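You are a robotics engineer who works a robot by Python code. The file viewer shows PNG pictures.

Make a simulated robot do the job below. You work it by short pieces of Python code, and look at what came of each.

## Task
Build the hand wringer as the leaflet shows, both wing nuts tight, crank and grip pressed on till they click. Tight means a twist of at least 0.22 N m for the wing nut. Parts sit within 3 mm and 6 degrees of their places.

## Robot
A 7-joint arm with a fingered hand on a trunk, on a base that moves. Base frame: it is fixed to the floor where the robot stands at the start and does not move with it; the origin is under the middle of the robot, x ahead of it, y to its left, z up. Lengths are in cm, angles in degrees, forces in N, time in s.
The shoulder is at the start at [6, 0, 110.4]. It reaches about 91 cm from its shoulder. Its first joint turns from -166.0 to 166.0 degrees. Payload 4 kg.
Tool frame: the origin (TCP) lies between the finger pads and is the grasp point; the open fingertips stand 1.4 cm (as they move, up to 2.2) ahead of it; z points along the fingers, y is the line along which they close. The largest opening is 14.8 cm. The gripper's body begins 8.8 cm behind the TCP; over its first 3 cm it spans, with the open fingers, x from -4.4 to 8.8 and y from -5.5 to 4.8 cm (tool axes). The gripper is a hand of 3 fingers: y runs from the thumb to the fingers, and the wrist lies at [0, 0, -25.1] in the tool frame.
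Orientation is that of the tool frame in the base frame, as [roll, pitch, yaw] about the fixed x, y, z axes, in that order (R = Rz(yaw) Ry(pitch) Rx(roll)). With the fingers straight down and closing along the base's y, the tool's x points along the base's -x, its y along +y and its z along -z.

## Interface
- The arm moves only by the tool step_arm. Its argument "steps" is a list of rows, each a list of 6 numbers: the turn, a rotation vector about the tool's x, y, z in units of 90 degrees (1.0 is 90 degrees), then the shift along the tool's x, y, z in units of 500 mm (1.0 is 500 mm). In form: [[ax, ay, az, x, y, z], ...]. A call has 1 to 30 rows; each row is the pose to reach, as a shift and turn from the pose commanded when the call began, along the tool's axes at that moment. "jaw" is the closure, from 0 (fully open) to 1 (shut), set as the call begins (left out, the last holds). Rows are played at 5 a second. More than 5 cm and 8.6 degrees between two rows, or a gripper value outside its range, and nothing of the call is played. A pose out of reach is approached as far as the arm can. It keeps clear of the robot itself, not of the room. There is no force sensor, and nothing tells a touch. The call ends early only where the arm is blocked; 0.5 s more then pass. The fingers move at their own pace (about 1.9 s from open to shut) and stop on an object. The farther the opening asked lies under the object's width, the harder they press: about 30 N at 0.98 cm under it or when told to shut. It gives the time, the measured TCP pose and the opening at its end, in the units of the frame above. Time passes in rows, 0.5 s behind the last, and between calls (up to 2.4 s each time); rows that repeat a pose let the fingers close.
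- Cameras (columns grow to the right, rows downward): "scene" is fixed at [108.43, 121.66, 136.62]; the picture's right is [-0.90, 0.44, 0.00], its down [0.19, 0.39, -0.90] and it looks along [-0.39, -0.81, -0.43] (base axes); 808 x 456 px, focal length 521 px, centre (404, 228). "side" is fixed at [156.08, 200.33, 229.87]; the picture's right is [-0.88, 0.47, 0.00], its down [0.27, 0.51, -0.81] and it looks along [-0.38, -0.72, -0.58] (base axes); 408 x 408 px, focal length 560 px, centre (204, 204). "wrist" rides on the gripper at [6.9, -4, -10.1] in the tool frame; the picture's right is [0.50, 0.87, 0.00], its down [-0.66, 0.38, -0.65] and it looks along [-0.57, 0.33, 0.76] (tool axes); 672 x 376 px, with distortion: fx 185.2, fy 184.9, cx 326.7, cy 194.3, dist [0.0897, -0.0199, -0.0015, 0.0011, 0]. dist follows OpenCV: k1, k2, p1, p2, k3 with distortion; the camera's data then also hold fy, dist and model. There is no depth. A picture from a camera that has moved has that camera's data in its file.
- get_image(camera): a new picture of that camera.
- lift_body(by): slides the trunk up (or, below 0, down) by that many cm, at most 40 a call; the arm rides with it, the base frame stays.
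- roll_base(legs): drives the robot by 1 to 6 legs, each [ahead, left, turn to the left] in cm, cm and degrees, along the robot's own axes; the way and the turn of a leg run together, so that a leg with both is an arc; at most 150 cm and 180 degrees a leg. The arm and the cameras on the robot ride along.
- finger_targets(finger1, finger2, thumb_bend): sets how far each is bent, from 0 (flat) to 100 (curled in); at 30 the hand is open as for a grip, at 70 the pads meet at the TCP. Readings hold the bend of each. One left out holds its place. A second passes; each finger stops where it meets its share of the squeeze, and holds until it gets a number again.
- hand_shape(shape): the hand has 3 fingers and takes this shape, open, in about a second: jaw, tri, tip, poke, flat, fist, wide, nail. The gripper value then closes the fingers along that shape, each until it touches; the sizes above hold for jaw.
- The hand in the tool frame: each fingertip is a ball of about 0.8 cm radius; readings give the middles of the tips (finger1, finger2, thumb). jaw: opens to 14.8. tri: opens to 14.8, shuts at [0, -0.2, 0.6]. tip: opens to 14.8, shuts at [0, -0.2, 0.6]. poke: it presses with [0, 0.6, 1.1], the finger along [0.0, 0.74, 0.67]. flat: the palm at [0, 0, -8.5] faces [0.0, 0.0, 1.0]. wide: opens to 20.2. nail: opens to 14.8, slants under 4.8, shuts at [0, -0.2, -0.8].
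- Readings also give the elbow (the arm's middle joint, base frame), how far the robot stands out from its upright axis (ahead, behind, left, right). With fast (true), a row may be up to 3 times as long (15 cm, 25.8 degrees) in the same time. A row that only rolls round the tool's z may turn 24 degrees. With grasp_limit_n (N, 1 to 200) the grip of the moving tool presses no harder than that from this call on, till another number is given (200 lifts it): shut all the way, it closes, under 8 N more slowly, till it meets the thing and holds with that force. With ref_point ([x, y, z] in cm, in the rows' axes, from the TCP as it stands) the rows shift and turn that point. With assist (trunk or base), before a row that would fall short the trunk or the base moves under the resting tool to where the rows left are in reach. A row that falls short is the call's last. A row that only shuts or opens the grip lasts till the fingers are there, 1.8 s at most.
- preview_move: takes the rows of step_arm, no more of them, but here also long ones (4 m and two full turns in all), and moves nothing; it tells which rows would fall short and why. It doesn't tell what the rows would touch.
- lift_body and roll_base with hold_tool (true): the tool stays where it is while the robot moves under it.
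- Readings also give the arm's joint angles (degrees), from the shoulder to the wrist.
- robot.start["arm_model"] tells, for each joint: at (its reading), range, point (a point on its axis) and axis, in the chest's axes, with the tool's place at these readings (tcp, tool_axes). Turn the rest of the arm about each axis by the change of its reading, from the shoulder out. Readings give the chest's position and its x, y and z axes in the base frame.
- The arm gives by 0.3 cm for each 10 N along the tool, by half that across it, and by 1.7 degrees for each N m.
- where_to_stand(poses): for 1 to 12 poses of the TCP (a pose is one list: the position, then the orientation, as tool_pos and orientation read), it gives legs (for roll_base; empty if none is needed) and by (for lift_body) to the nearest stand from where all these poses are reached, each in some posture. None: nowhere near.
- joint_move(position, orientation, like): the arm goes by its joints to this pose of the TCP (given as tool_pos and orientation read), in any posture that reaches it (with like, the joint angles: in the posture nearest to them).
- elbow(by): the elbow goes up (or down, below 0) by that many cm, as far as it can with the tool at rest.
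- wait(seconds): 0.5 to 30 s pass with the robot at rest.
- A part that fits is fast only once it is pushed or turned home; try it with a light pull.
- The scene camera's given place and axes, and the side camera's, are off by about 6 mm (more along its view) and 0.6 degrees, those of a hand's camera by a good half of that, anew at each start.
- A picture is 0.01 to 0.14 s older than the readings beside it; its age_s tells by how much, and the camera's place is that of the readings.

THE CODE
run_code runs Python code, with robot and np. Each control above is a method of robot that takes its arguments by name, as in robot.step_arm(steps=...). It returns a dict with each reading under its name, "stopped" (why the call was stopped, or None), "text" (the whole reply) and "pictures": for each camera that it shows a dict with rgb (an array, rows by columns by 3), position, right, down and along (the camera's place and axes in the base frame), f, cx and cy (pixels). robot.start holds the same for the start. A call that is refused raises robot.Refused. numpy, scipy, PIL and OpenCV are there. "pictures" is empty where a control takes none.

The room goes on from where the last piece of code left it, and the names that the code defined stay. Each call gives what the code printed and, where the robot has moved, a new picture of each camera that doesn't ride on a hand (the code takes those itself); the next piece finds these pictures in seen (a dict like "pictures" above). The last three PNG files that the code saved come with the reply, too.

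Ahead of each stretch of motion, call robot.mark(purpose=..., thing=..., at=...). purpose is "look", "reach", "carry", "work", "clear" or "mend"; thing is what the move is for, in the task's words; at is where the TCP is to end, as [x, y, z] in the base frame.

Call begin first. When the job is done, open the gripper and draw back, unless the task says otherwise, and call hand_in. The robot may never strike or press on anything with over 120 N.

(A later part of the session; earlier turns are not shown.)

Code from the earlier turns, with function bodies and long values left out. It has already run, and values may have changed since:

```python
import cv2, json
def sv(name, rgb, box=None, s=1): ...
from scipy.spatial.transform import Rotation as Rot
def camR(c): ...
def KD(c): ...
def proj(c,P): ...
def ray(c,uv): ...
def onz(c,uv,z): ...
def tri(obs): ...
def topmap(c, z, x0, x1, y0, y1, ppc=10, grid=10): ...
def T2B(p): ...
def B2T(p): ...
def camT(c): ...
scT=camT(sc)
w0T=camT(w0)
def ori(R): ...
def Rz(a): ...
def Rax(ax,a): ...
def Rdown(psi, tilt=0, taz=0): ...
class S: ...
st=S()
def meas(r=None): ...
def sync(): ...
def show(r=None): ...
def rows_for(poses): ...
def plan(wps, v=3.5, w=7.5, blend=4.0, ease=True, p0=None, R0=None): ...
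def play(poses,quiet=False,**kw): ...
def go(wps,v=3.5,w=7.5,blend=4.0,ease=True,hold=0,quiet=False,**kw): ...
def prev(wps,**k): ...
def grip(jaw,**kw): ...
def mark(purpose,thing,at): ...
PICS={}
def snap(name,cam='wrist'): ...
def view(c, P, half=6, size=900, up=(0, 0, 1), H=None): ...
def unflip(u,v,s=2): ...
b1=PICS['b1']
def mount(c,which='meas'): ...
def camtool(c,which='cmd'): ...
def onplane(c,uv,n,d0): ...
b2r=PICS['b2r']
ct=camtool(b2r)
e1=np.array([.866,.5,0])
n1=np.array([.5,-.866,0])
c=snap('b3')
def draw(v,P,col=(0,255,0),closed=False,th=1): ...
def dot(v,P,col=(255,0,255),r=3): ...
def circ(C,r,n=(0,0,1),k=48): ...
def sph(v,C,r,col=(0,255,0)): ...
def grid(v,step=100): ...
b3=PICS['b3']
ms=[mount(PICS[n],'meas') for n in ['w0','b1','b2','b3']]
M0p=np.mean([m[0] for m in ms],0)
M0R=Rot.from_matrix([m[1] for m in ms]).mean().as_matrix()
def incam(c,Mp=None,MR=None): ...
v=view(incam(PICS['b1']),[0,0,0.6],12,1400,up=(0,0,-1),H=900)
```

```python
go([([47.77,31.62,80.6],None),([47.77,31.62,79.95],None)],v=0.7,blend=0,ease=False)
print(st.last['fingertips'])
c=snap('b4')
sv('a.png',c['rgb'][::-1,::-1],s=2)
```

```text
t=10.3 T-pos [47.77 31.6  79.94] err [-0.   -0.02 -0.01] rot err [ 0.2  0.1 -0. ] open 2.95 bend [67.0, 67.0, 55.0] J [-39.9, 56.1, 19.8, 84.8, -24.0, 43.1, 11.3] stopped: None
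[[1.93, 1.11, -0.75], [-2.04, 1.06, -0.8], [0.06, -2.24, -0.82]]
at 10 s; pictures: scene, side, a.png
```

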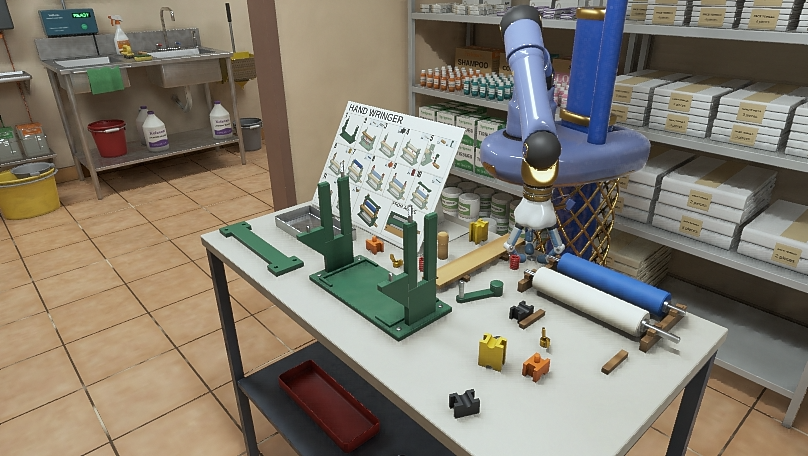

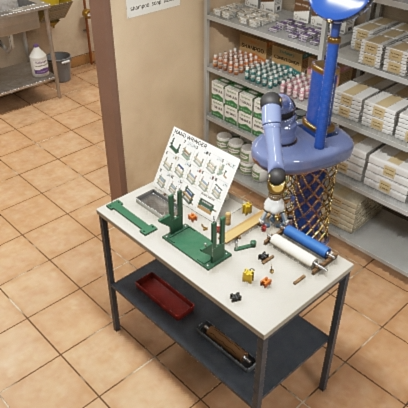

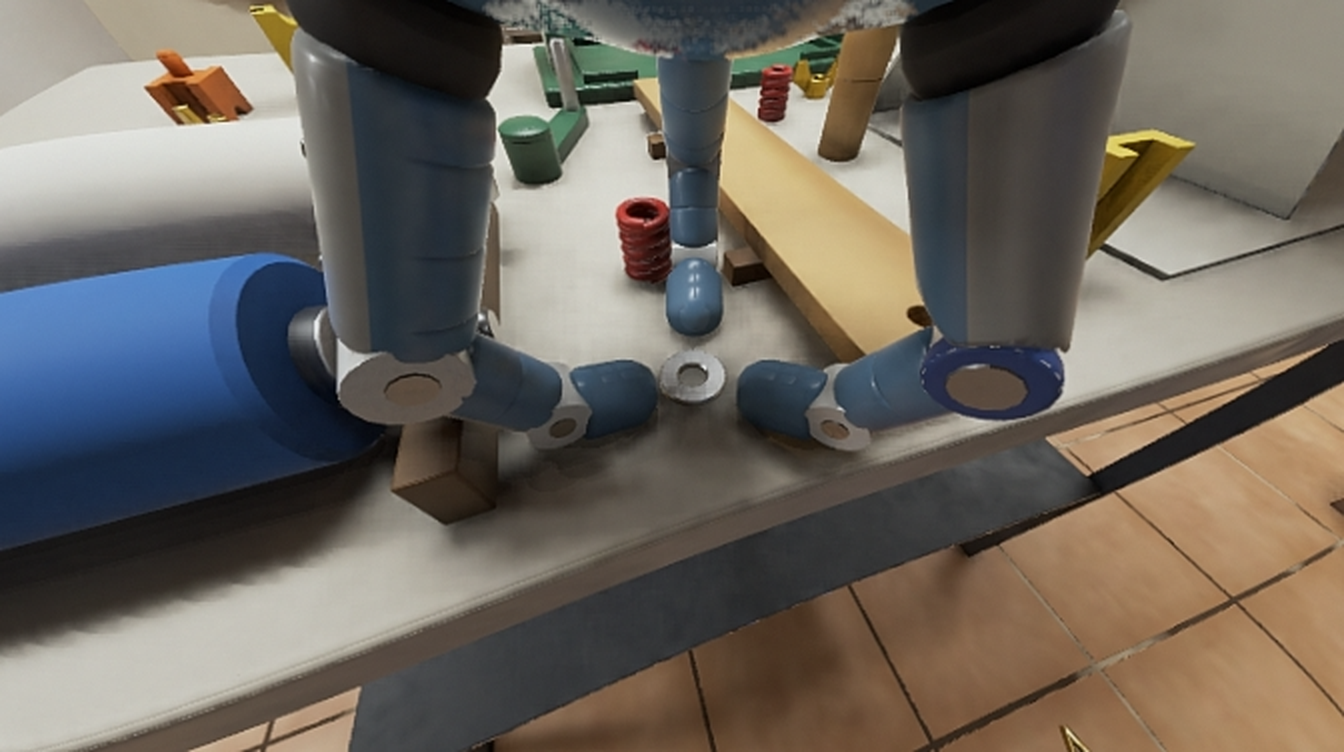

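```python
go([([47.77,31.62,79.7],None)],v=0.7,blend=0,ease=False)
print(st.last['fingertips'])
c=snap('b5')
sv('a.png',c['rgb'][::-1,::-1],s=2)
print(c['position']-PICS['b4']['position'])
def flow(c1,c2,uvs,win=15):
    g1=cv2.cvtColor(np.asarray(c1['rgb']).astype(np.uint8),cv2.COLOR_RGB2GRAY); g2=cv2.cvtColor(np.asarray(c2['rgb']).astype(np.uint8),cv2.COLOR_RGB2GRAY)
    p=np.array(uvs,np.float32).reshape(-1,1,2)
    q,s,e=cv2.calcOpticalFlowPyrLK(g1,g2,p,None,winSize=(win,win),maxLevel=2)
    return q.reshape(-1,2)
pts=[unflip(*a) for a in [(692,375),(643,212),(530,130),(445,515),(1170,276),(640,390),(750,390),(693,325)]]
print(flow(PICS['b4'],c,pts)-np.array(pts))
```

```text
t=10.7 T-pos [47.77 31.61 79.9 ] err [-0.   -0.01  0.2 ] rot err [ 0.3 -0.2 -0. ] open 2.99 bend [67.0, 67.0, 55.0] J [-39.9, 56.2, 19.8, 84.8, -24.0, 43.0, 11.3] stopped: None
[[1.93, 1.11, -0.75], [-2.04, 1.06, -0.8], [0.06, -2.24, -0.82]]
[-0.003 -0.01  -0.04 ]
[[-0.154  0.263]
 [-0.017  0.282]
 [-0.038  0.184]
 [-0.036  0.185]
 [-0.89   0.458]
 [-0.366 -0.501]
 [ 0.138 -0.384]
 [-0.182  0.087]]
at 11 s; pictures: scene, side, a.png
```

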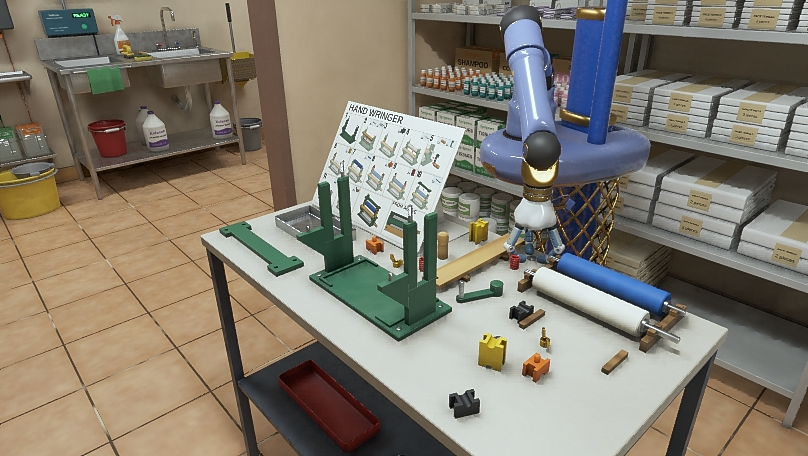

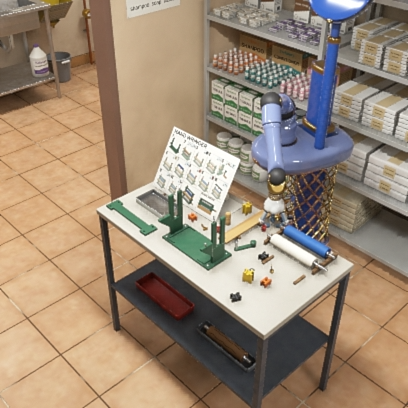

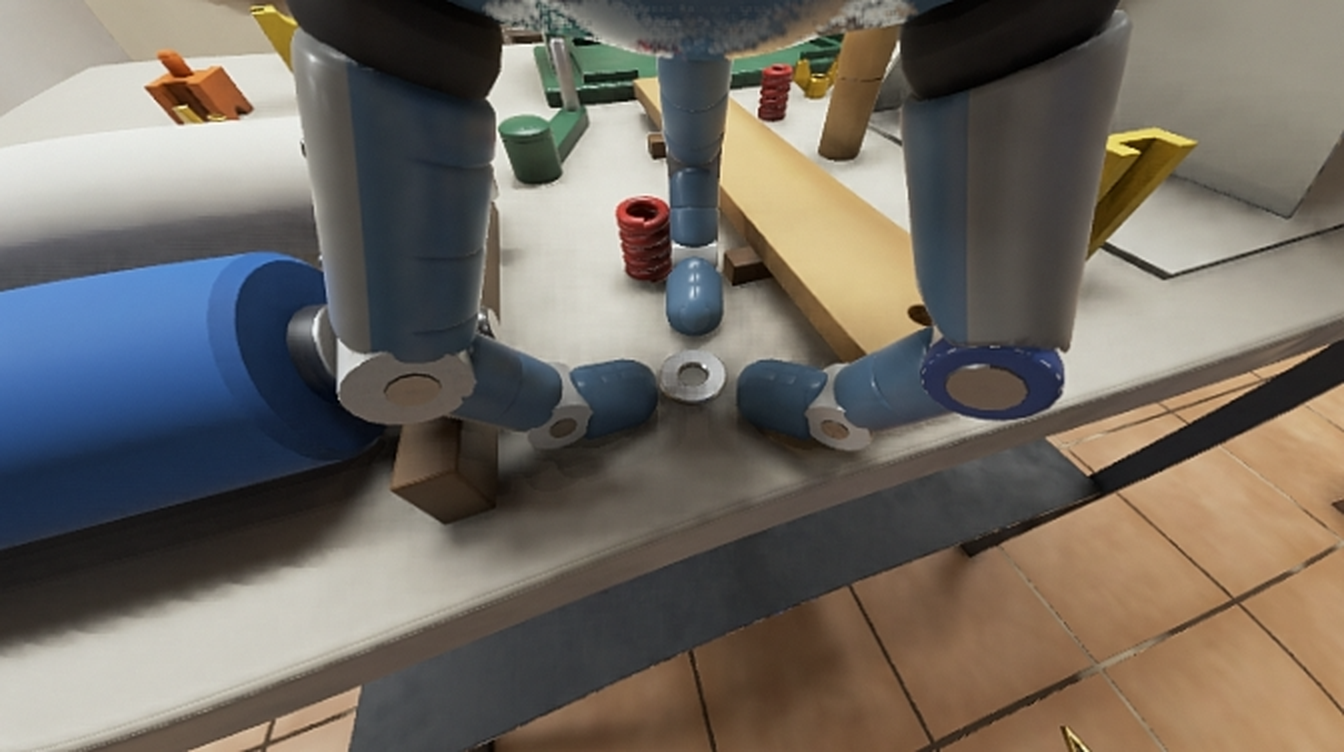

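```python
p=np.array([47.77,31.62,79.85])
play([(p,st.R)]*4,jaw=1.0,grasp_limit_n=5)
print(st.last['fingertips'])
c=snap('b6')
sv('a.png',view(c,p,5,900,H=600)['rgb'])
```

```text
t=11.9 T-pos [47.75 31.61 79.94] err [-0.02 -0.01  0.09] rot err [ 0.3 -0.2 -0. ] open 1.65 bend [71.0, 71.0, 58.0] J [-39.9, 56.1, 19.8, 84.9, -24.0, 43.0, 11.3] stopped: None
[[1.3, 0.71, -0.81], [-1.3, 0.85, -0.81], [0.03, -1.73, -0.76]]
at 12 s; pictures: scene, side, a.png
```

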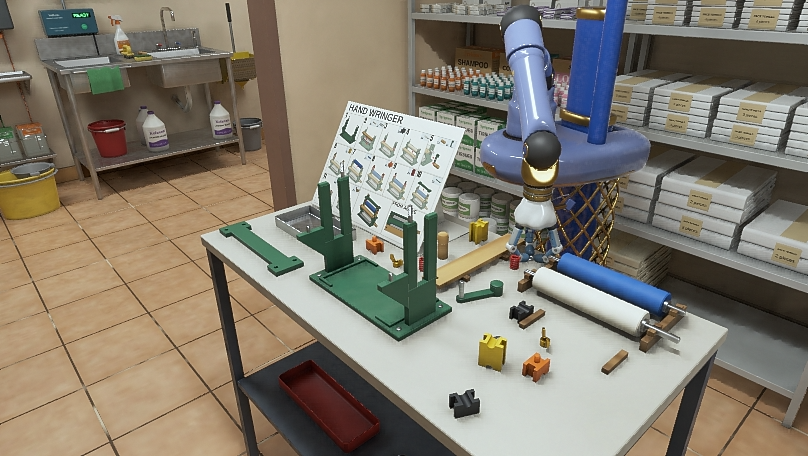

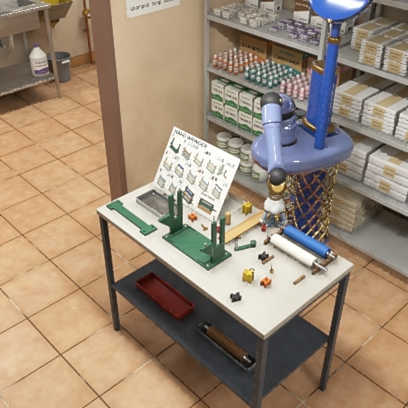

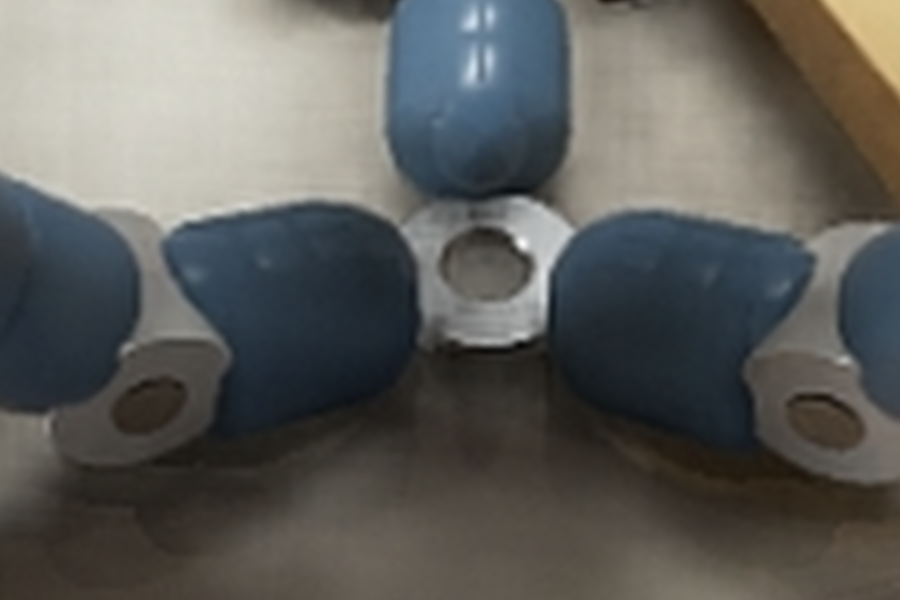

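```python
mark('carry','washer',[47.77,31.62,86])
go([([47.77,31.62,84.7],None)],v=0.8,ease=False)
print(st.last['fingertips'])
c=snap('b7')
sv('a.png',view(c,st.p,5,900,H=600)['rgb'])
```

```text
t=13.8 T-pos [47.84 31.8  84.77] err [0.07 0.18 0.07] rot err [ 0.3 -0.2 -0. ] open 1.62 bend [71.0, 71.0, 58.0] J [-39.0, 50.9, 21.4, 85.3, -22.2, 47.8, 10.3] stopped: None
[[1.3, 0.71, -0.81], [-1.34, 0.81, -0.94], [0.03, -1.73, -0.76]]
at 14 s; pictures: scene, side, a.png
```

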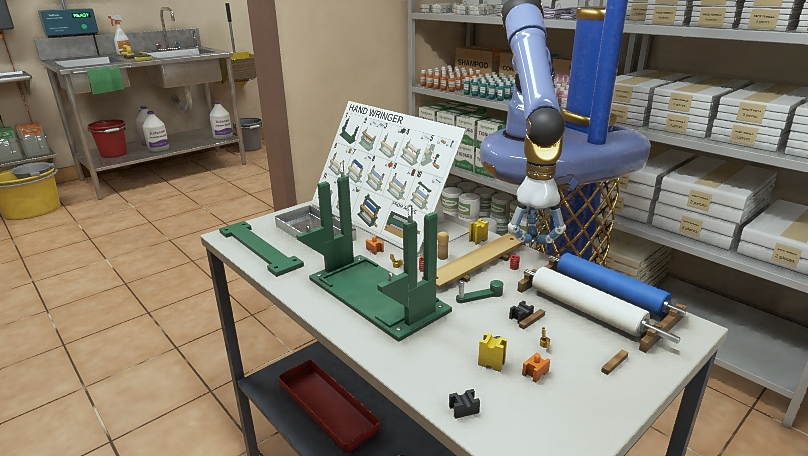

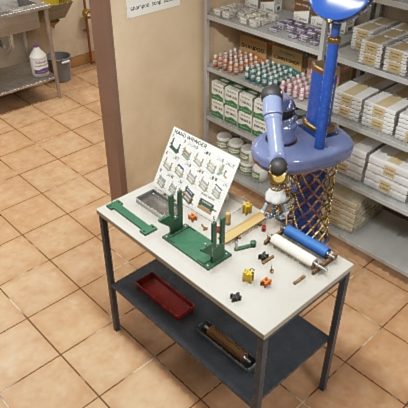

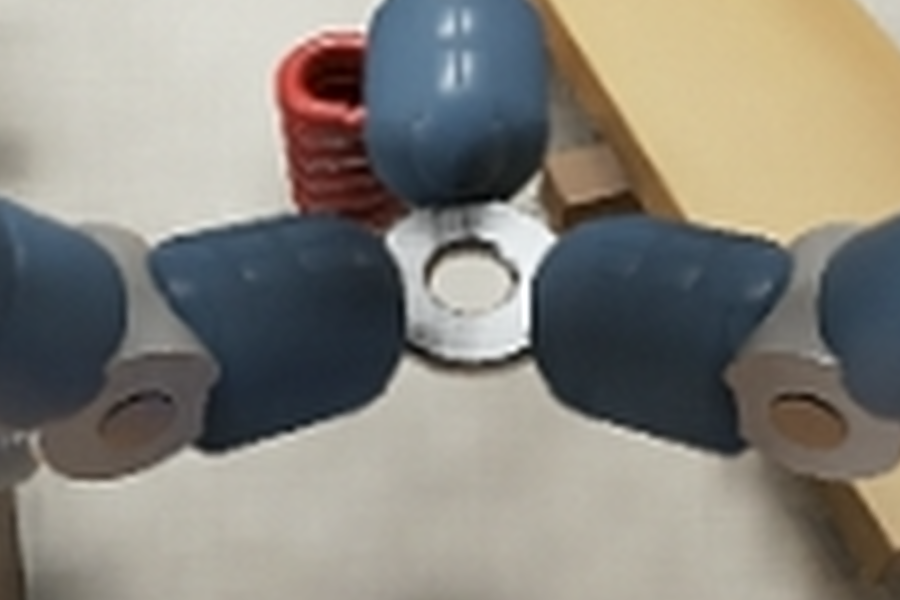

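```python
mark('carry','washer',[37,-9,112])
go([([45,30,97],Rdown(-55)),([38,14,108],Rdown(-80)),([37,-9,112],Rdown(-115))],v=3.0,blend=9)
print(st.last['text'])
c=snap('b8')
sv('a.png',c['rgb'][::-1,::-1],s=2)
sv('b.png',topmap(c,0,-80,260,-260,60,3,20))
pts=[unflip(*a) for a in [(697,377),(693,325)]]
print(flow(PICS['b7'],c,pts)-np.array(pts))
```

```text
t=18.4 T-pos [ 37.07  -8.92 112.12] err [0.07 0.08 0.12] rot err [ 0.1 -0.2 -0. ] open 1.58 bend [72.0, 72.0, 58.0] J [-2.6, -5.8, -1.2, 114.8, -0.1, 70.9, 11.6] stopped: None
clock: 18.4
tool_pos: [38.12, 0.85, 112.12]
orientation: [179.9, -0.2, 79.8]
opening: 1.58
shape: nail
bend: [72.0, 72.0, 58.0]
fingertips: [[1.42, 0.57, -0.79], [-1.32, 0.76, -0.83], [0.03, -1.73, -0.76]]
joint angles: [-2.6, -5.8, -1.2, 114.8, -0.1, 70.9, 11.6]
elbow: [6.19, -0.14, 144.19]
joints allow a turn about the tool's z of: [160.0, -180.0]
trunk travel left (down, up): [-53.9, 5.1]
robot x, y, heading: [-0.27, 0.1, -0.2]
stands out: [43.1, 28.5, 34.2, 26.1]
chest position: [-0.0, -0.01, 110.4]
chest axes: [[1.0, 0.0, -0.0001], [0.0, 1.0, -0.0001], [0.0001, 0.0001, 1.0]]
[[-10.035 -19.277]
 [ 25.462 -98.557]]
at 18 s; pictures: scene, side, a.png, b.png
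```

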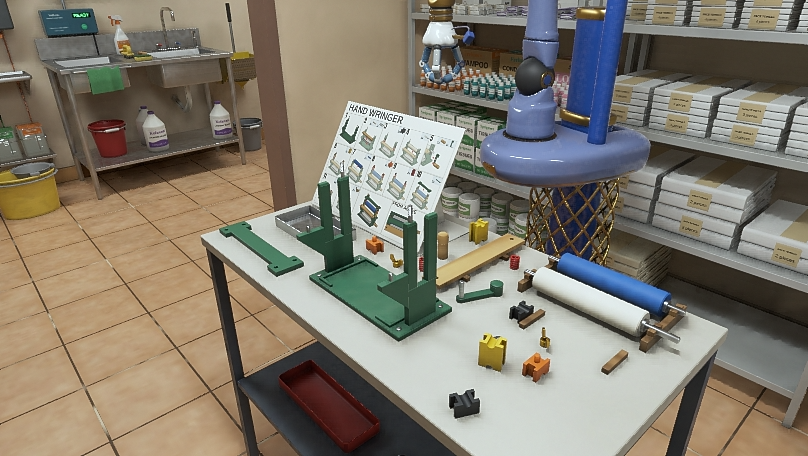

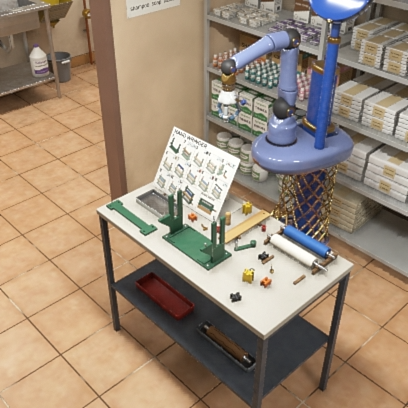

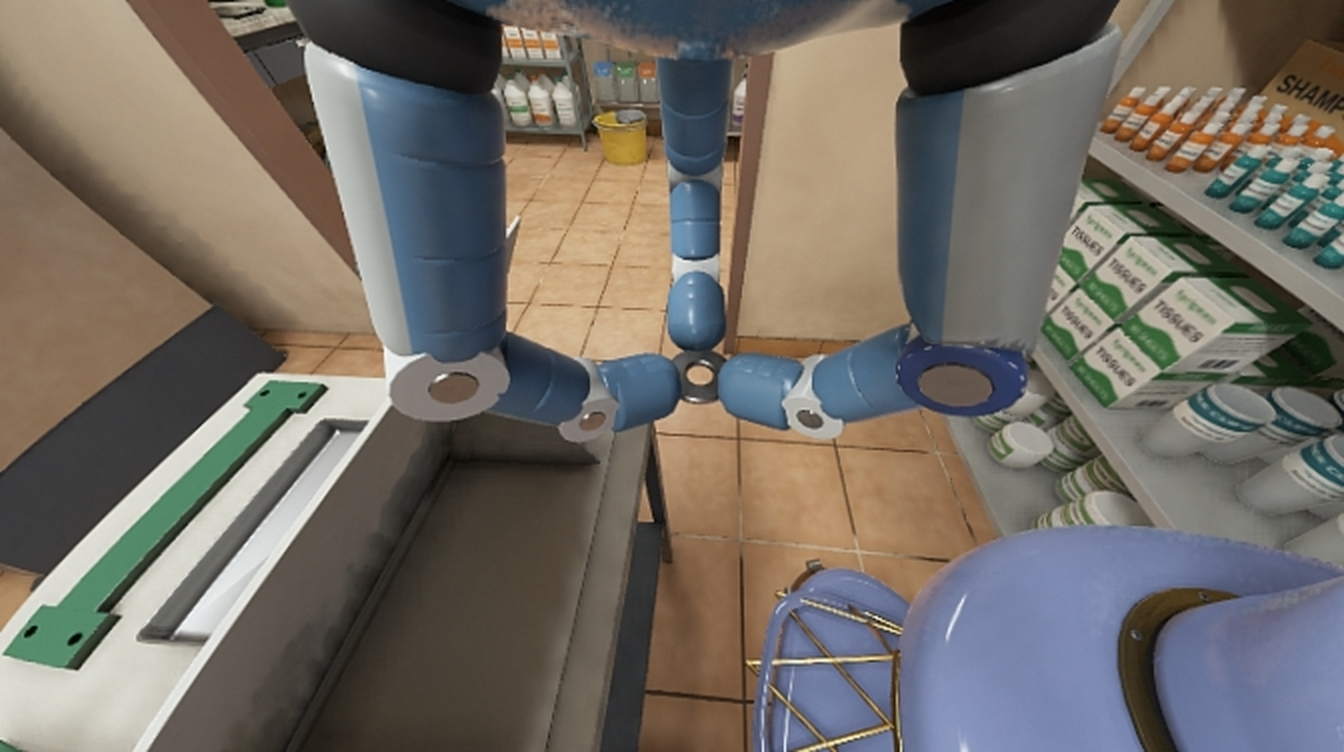

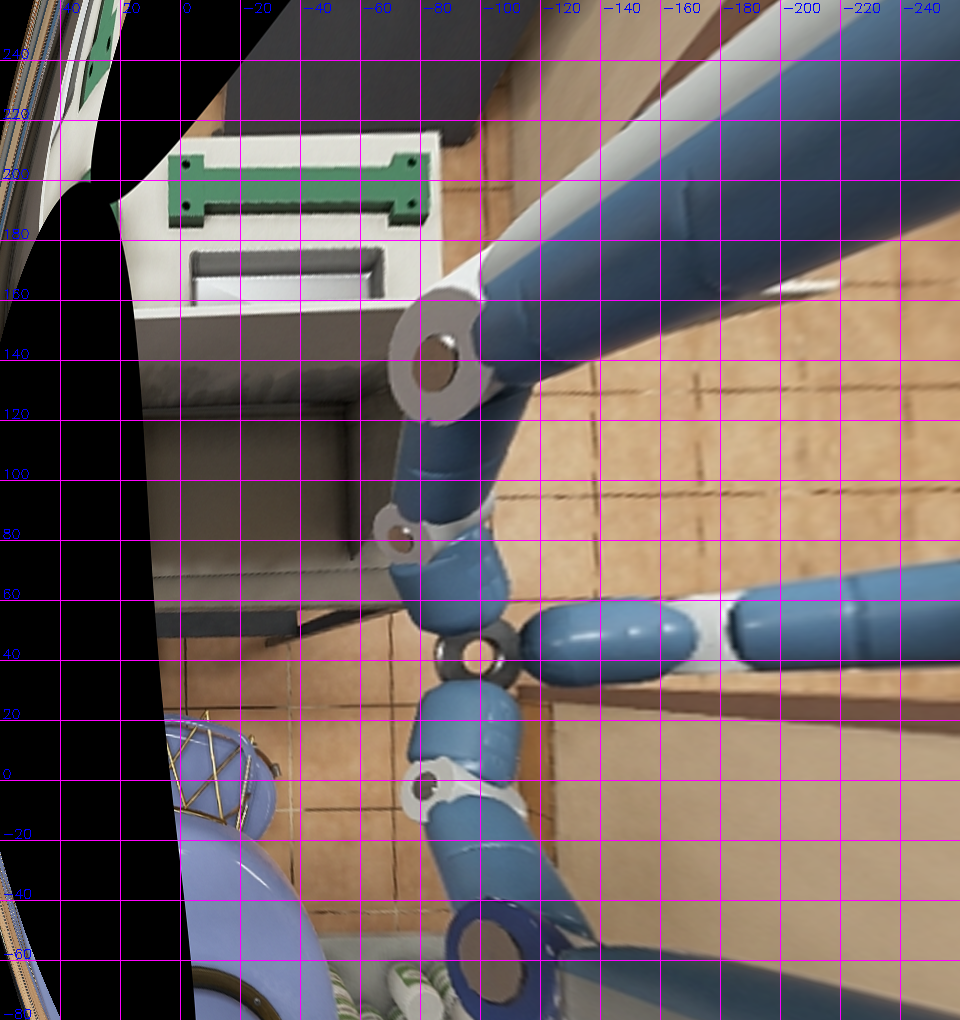

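```python
def se2leg(a,b):
    th=np.radians(b[2]-a[2]); d=Rz(-a[2])[:2,:2]@(np.array(b[:2])-np.array(a[:2]))
    if abs(th)<1e-6: V=np.eye(2)
    else: V=np.array([[np.sin(th),-(1-np.cos(th))],[1-np.cos(th),np.sin(th)]])/th
    u=np.linalg.solve(V,d)
    return [round(float(u[0]),2),round(float(u[1]),2),round(float(b[2]-a[2]),2)]
def basepose():
    p=B2T(st.last['chest position']); ax=B2T(st.last['chest axes'][0])
    return [p[0],p[1],np.degrees(np.arctan2(ax[1],ax[0]))]
path=[basepose(),[3.3,-31.3,0],[43.3,-70.5,90],[97.3,-70.5,90]]
legs=[se2leg(a,b) for a,b in zip(path[:-1],path[1:])]; print(legs)
mark('carry','washer',[97,-32,112])
r=robot.roll_base(legs=legs); st.last=r; sync(); print(r['text']); print(basepose())
c=snap('d1'); sv('a.png',c['rgb'][::-1,::-1],s=2)
```

```text
[[7.33, -30.69, 14.8], [0.63, -62.2, 90.0], [0.0, -54.0, 0.0]]
clock: 27.6
tool_pos: [100.95, -6.12, 112.08]
orientation: [179.8, 0.1, -174.9]
opening: 1.61
shape: nail
bend: [71.0, 71.0, 59.0]
fingertips: [[1.28, 0.67, -0.82], [-1.41, 0.68, -0.94], [-0.03, -1.56, -0.85]]
joint angles: [-2.6, -5.8, -1.1, 114.8, -0.1, 70.9, 11.6]
elbow: [110.31, -36.58, 144.35]
trunk travel left (down, up): [-53.9, 5.1]
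robot x, y, heading: [111.87, -43.02, 105.2]
stands out: [43.2, 32.1, 34.2, 32.6]
chest position: [111.56, -42.62, 110.39]
chest axes: [[-0.2606, 0.9655, 0.0], [-0.9655, -0.2606, 0.0001], [0.0001, 0.0, 1.0]]
cut short: leg 2
[np.float64(96.9717190294901), np.float64(-69.70354157763884), np.float64(90.30487358753402)]
at 28 s; pictures: scene, side, a.png
```

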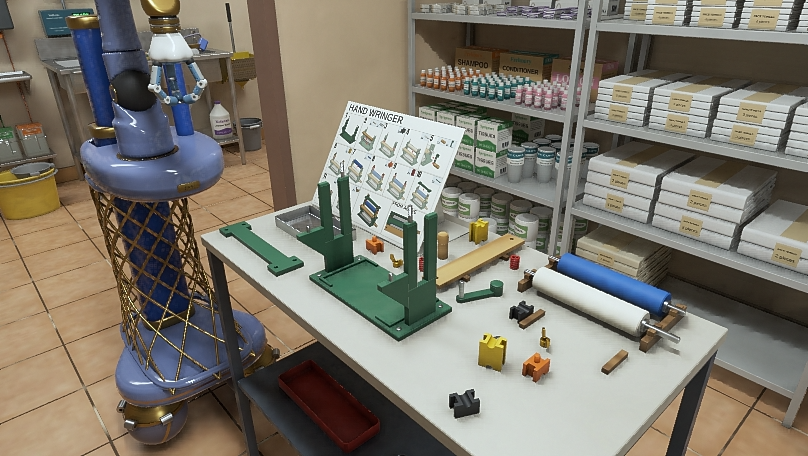

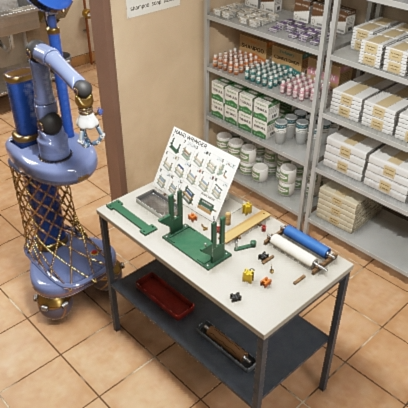

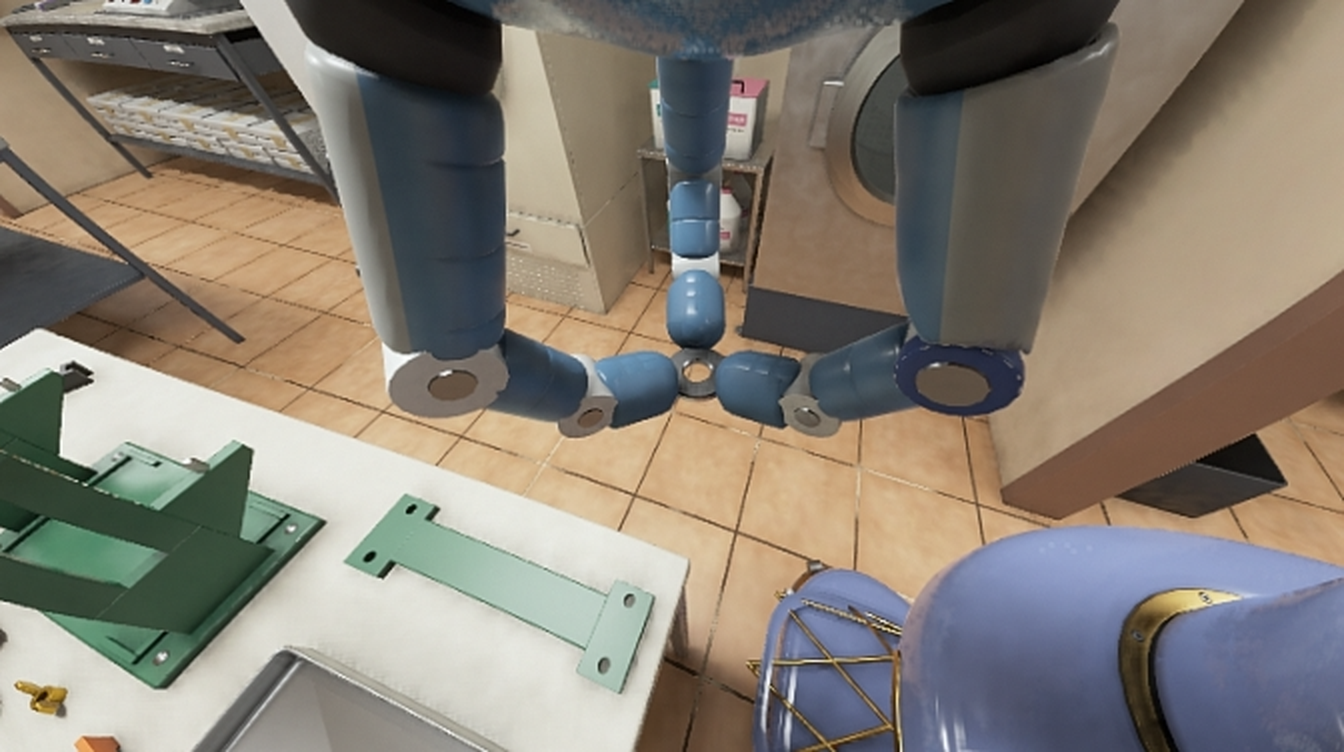

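```python
path=[basepose(),[135,-31.3,180],[128,14,180]]
legs=[se2leg(a,b) for a,b in zip(path[:-1],path[1:])]; print(legs)
mark('carry','washer',[90,13,112])
r=robot.roll_base(legs=legs); st.last=r; sync(); print(r['text']); print(basepose())
c=snap('d2'); sv('a.png',c['rgb'][::-1,::-1],s=2)
```

```text
[[0.13, -59.99, 89.7], [7.0, -45.3, 0.0]]
clock: 34.3
tool_pos: [83.85, 36.17, 112.02]
orientation: [180.0, 0.0, -85.6]
opening: 1.61
shape: nail
bend: [72.0, 72.0, 59.0]
fingertips: [[1.28, 0.67, -0.82], [-1.24, 0.76, -0.88], [-0.1, -1.61, -0.89]]
joint angles: [-2.6, -5.8, -1.1, 114.8, -0.1, 70.9, 11.6]
elbow: [114.42, 45.18, 144.17]
trunk travel left (down, up): [-53.9, 5.1]
robot x, y, heading: [120.6, 46.07, -165.2]
stands out: [43.2, 31.9, 34.2, 31.8]
chest position: [120.54, 46.45, 110.38]
chest axes: [[-0.9675, -0.2527, -0.0002], [0.2527, -0.9675, -0.0002], [-0.0001, -0.0003, 1.0]]
cut short: leg 1
[np.float64(128.406346718499), np.float64(14.117514739096947), np.float64(179.8379889348611)]
at 34 s; pictures: scene, side, a.png
```

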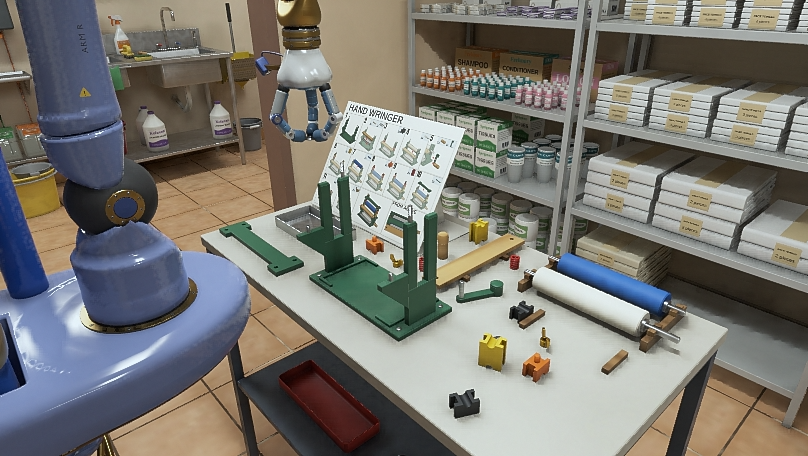

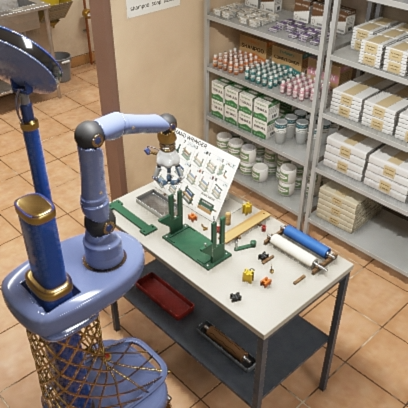

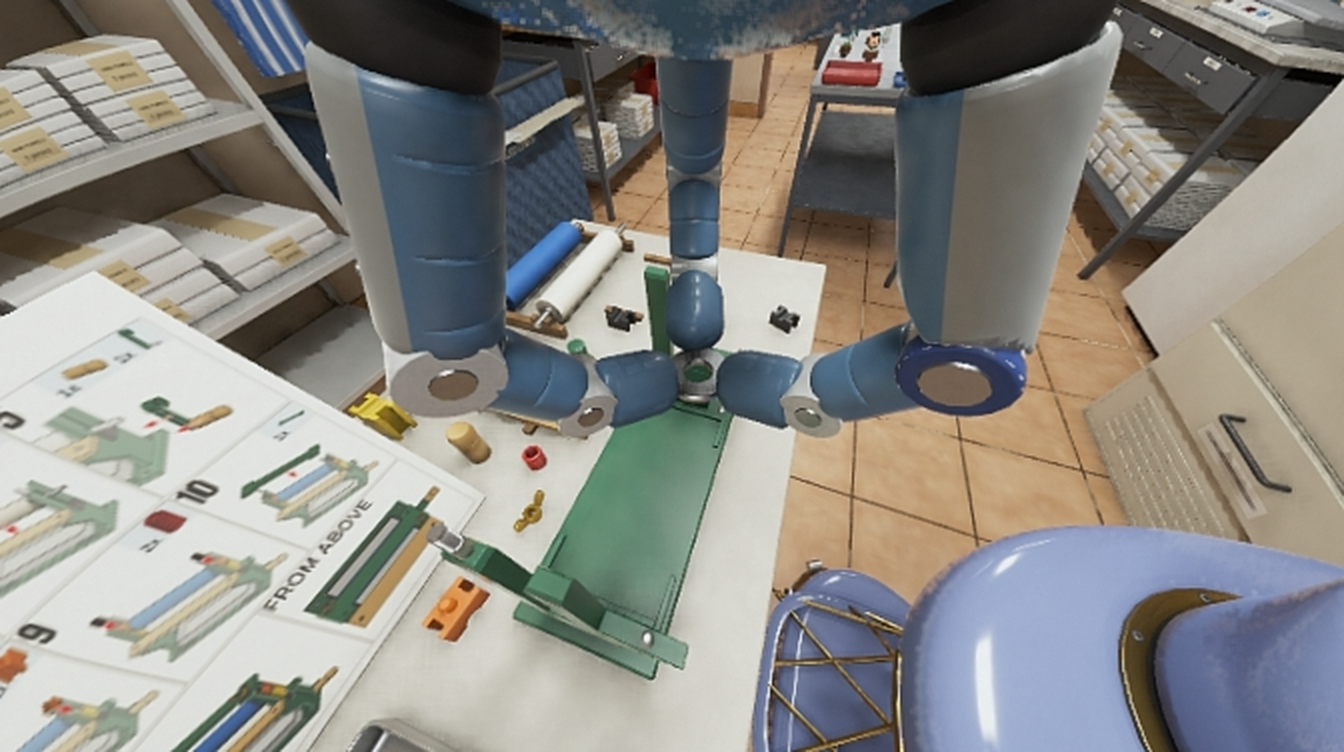

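```python
d1,d2=PICS['d1'],PICS['d2']
sv('a.png',topmap(d2,80,40,105,-10,73,14))
sv('b.png',topmap(d1,80,60,105,-40,43,14))
print('grip top',tri([(b1,unflip(828,305)),(d2,unflip(459,431))]))
print('spring2 top',tri([(b1,unflip(794,286)),(PICS['b3'],unflip(766,118)),(d2,unflip(531,452))]))
print('screw',tri([(b1,unflip(874,251)),(d1,unflip(161,657))]))
print('stud',tri([(d2,unflip(434,531)),(w0T,(364,319.5))]))
for z in (25,30,35): print('hoop',onz(d2,unflip(748,665),z))
print('platform',onz(d2,unflip(903,670),88))
```

```text
grip top (array([62.242, 17.68 , 86.08 ]), [array([0.6, 0.1]), array([ 0.5, -0.3])])
spring2 top (array([69.021, 18.856, 83.068]), [array([0.5, 0.3]), array([ 1. , -0.3]), array([ 1.1, -0.8])])
screw (array([77.438,  7.116, 81.58 ]), [array([-0.4, -0.4]), array([0.1, 0.9])])
stud (array([ 80.392,   7.475, 104.135]), [array([ 0. , -0.2]), array([0.1, 0. ])])
hoop [101.948  14.645  25.   ]
hoop [101.489  14.201  30.   ]
hoop [101.03   13.757  35.   ]
platform [106.051  12.582  88.   ]
at 34 s; pictures: a.png, b.png
```

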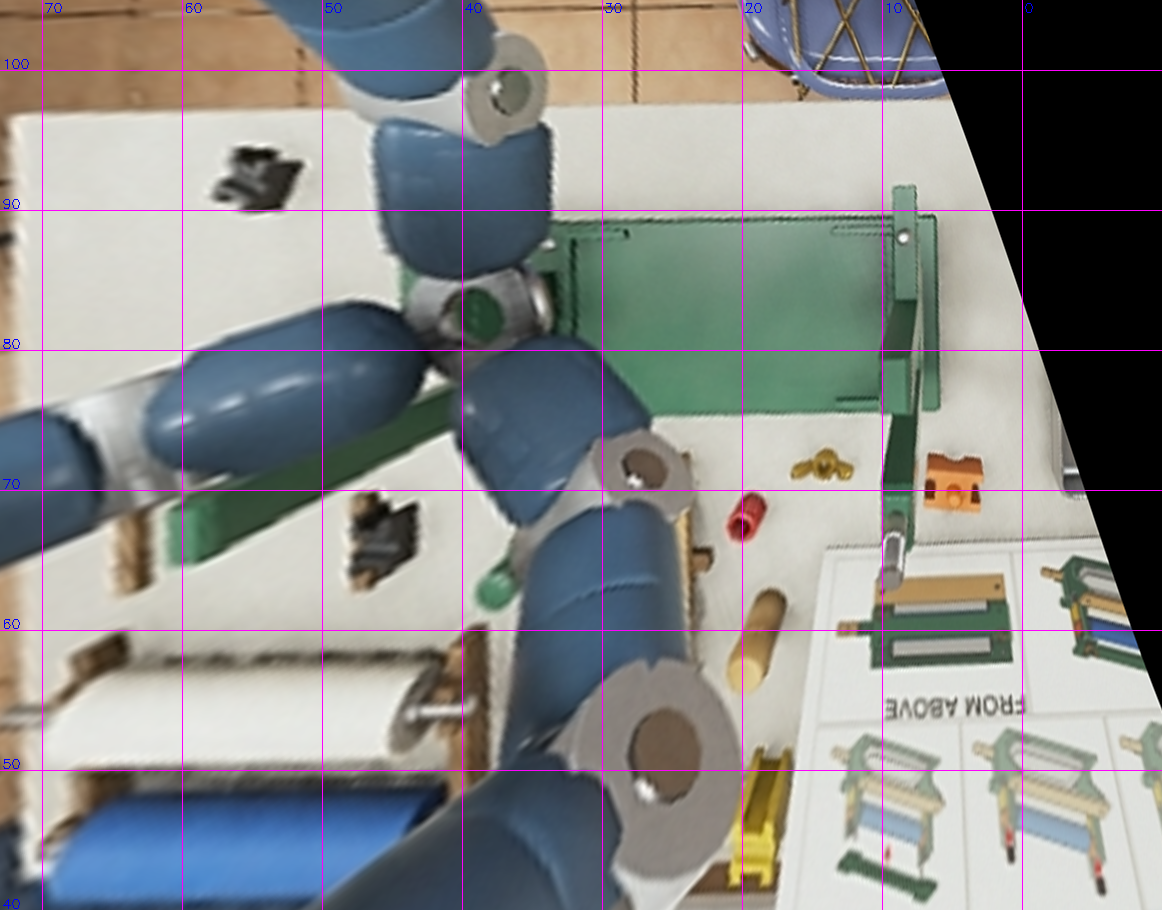

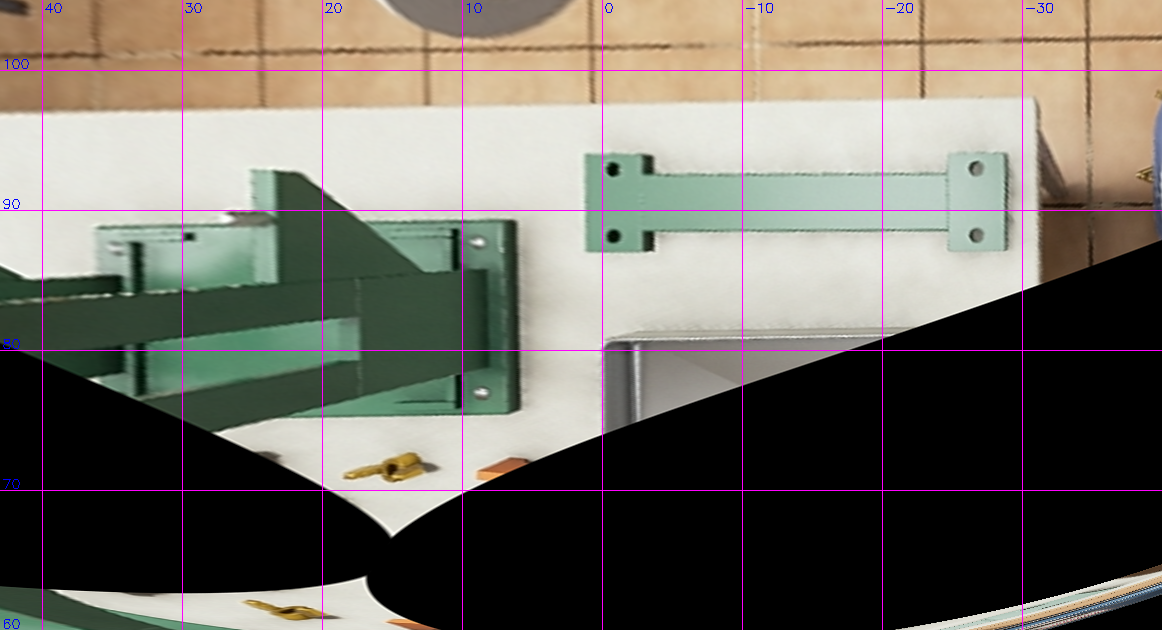

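```python
mark('carry','washer',[91,42,80])
r=robot.roll_base(legs=[se2leg(basepose(),[124.5,26,180])]); st.last=r; sync(); print(r['stopped'],basepose()); show()
c=snap('f1'); sv('a.png',c['rgb'][::-1,::-1],s=2)
go([([89,39,110],Rdown(120)),([90.5,43,102],Rdown(160))],v=3.0,blend=6)
c=snap('f2'); sv('b.png',c['rgb'][::-1,::-1],s=2)
```

```text
None [np.float64(124.36344611443371), np.float64(25.98394447620189), np.float64(179.94356283647073)]
t=35.6 T-pos [ 86.23  25.1  112.02] err [0. 0. 0.] rot err [0. 0. 0.] open 1.61 bend [72.0, 72.0, 59.0] J [-2.6, -5.8, -1.1, 114.8, -0.1, 70.9, 11.6] stopped: None
t=38.5 T-pos [ 90.65  43.16 102.06] err [0.15 0.16 0.06] rot err [-0.1 -0.1  0.3] open 1.65 bend [72.0, 72.0, 58.0] J [8.5, 2.0, -23.6, 125.6, 1.1, 52.6, -103.2] stopped: None
at 38 s; pictures: scene, side, a.png, b.png
```

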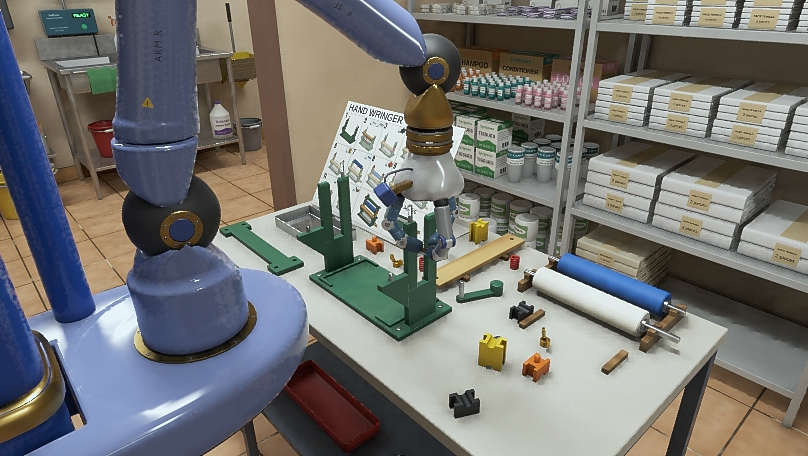

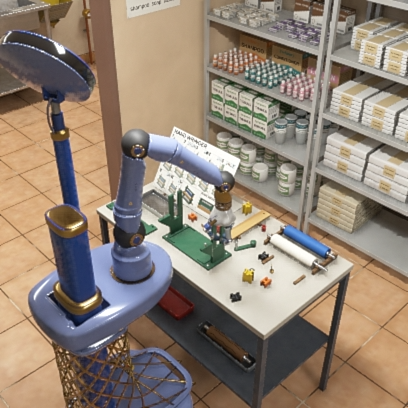

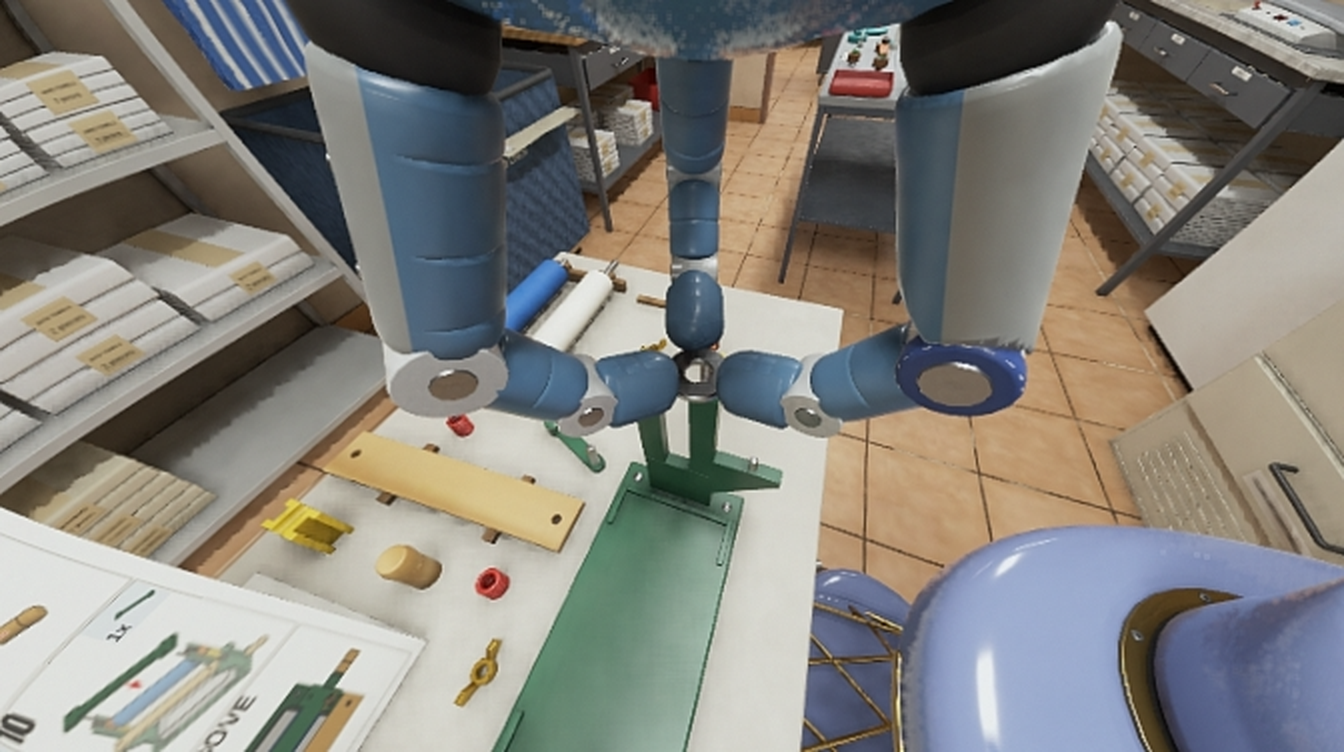

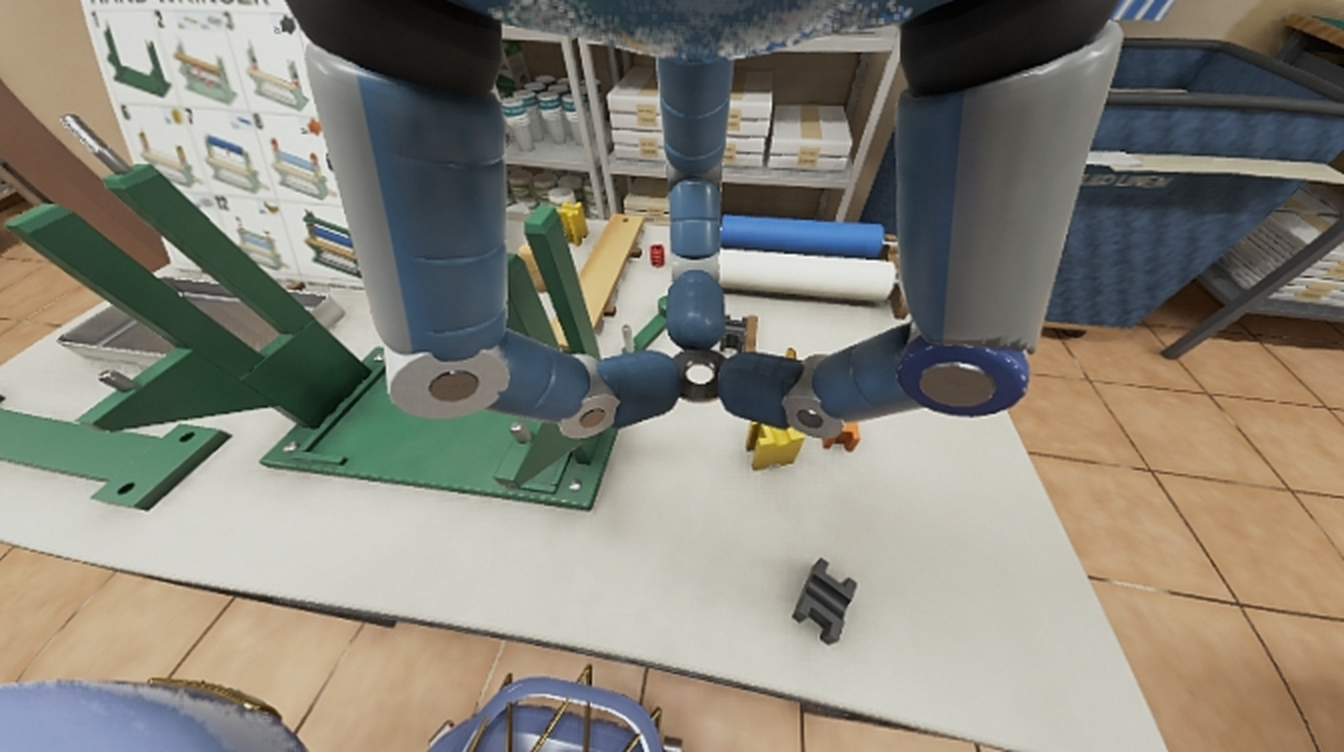

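```python
go([([90.5,43,90],Rdown(165))],v=3.0)
c=snap('f3'); sv('a.png',c['rgb'][::-1,::-1],s=2)
go([([90.5,43,81.0],None),([90.5,43,80.0],None)],v=2.0,blend=0)
c=snap('f4')
play([(st.p,st.R)],jaw=0.80)
print(st.last['fingertips'])
c=snap('f5'); sv('b.png',c['rgb'][::-1,::-1],s=2)
```

```text
t=40.0 T-pos [90.41 42.99 90.11] err [-0.09 -0.01  0.11] rot err [-0.  -0.1  0. ] open 1.59 bend [72.0, 72.0, 59.0] J [13.8, 18.3, -19.4, 133.0, 11.7, 30.3, -117.5] stopped: None
t=41.9 T-pos [90.54 42.99 80.11] err [ 0.04 -0.01  0.11] rot err [-0.  -0.1  0. ] open 1.68 bend [72.0, 72.0, 58.0] J [24.2, 35.0, -7.9, 132.9, 19.8, 13.1, -125.1] stopped: None
t=43.0 T-pos [90.53 43.01 80.12] err [0.03 0.01 0.12] rot err [ 0. -0.  0.] open 2.88 bend [68.0, 67.0, 55.0] J [24.2, 35.0, -7.9, 132.9, 19.8, 13.1, -125.1] stopped: None
[[1.85, 1.05, -0.8], [-2.02, 1.07, -0.74], [-0.06, -2.35, -0.9]]
at 43 s; pictures: scene, side, a.png, b.png
```

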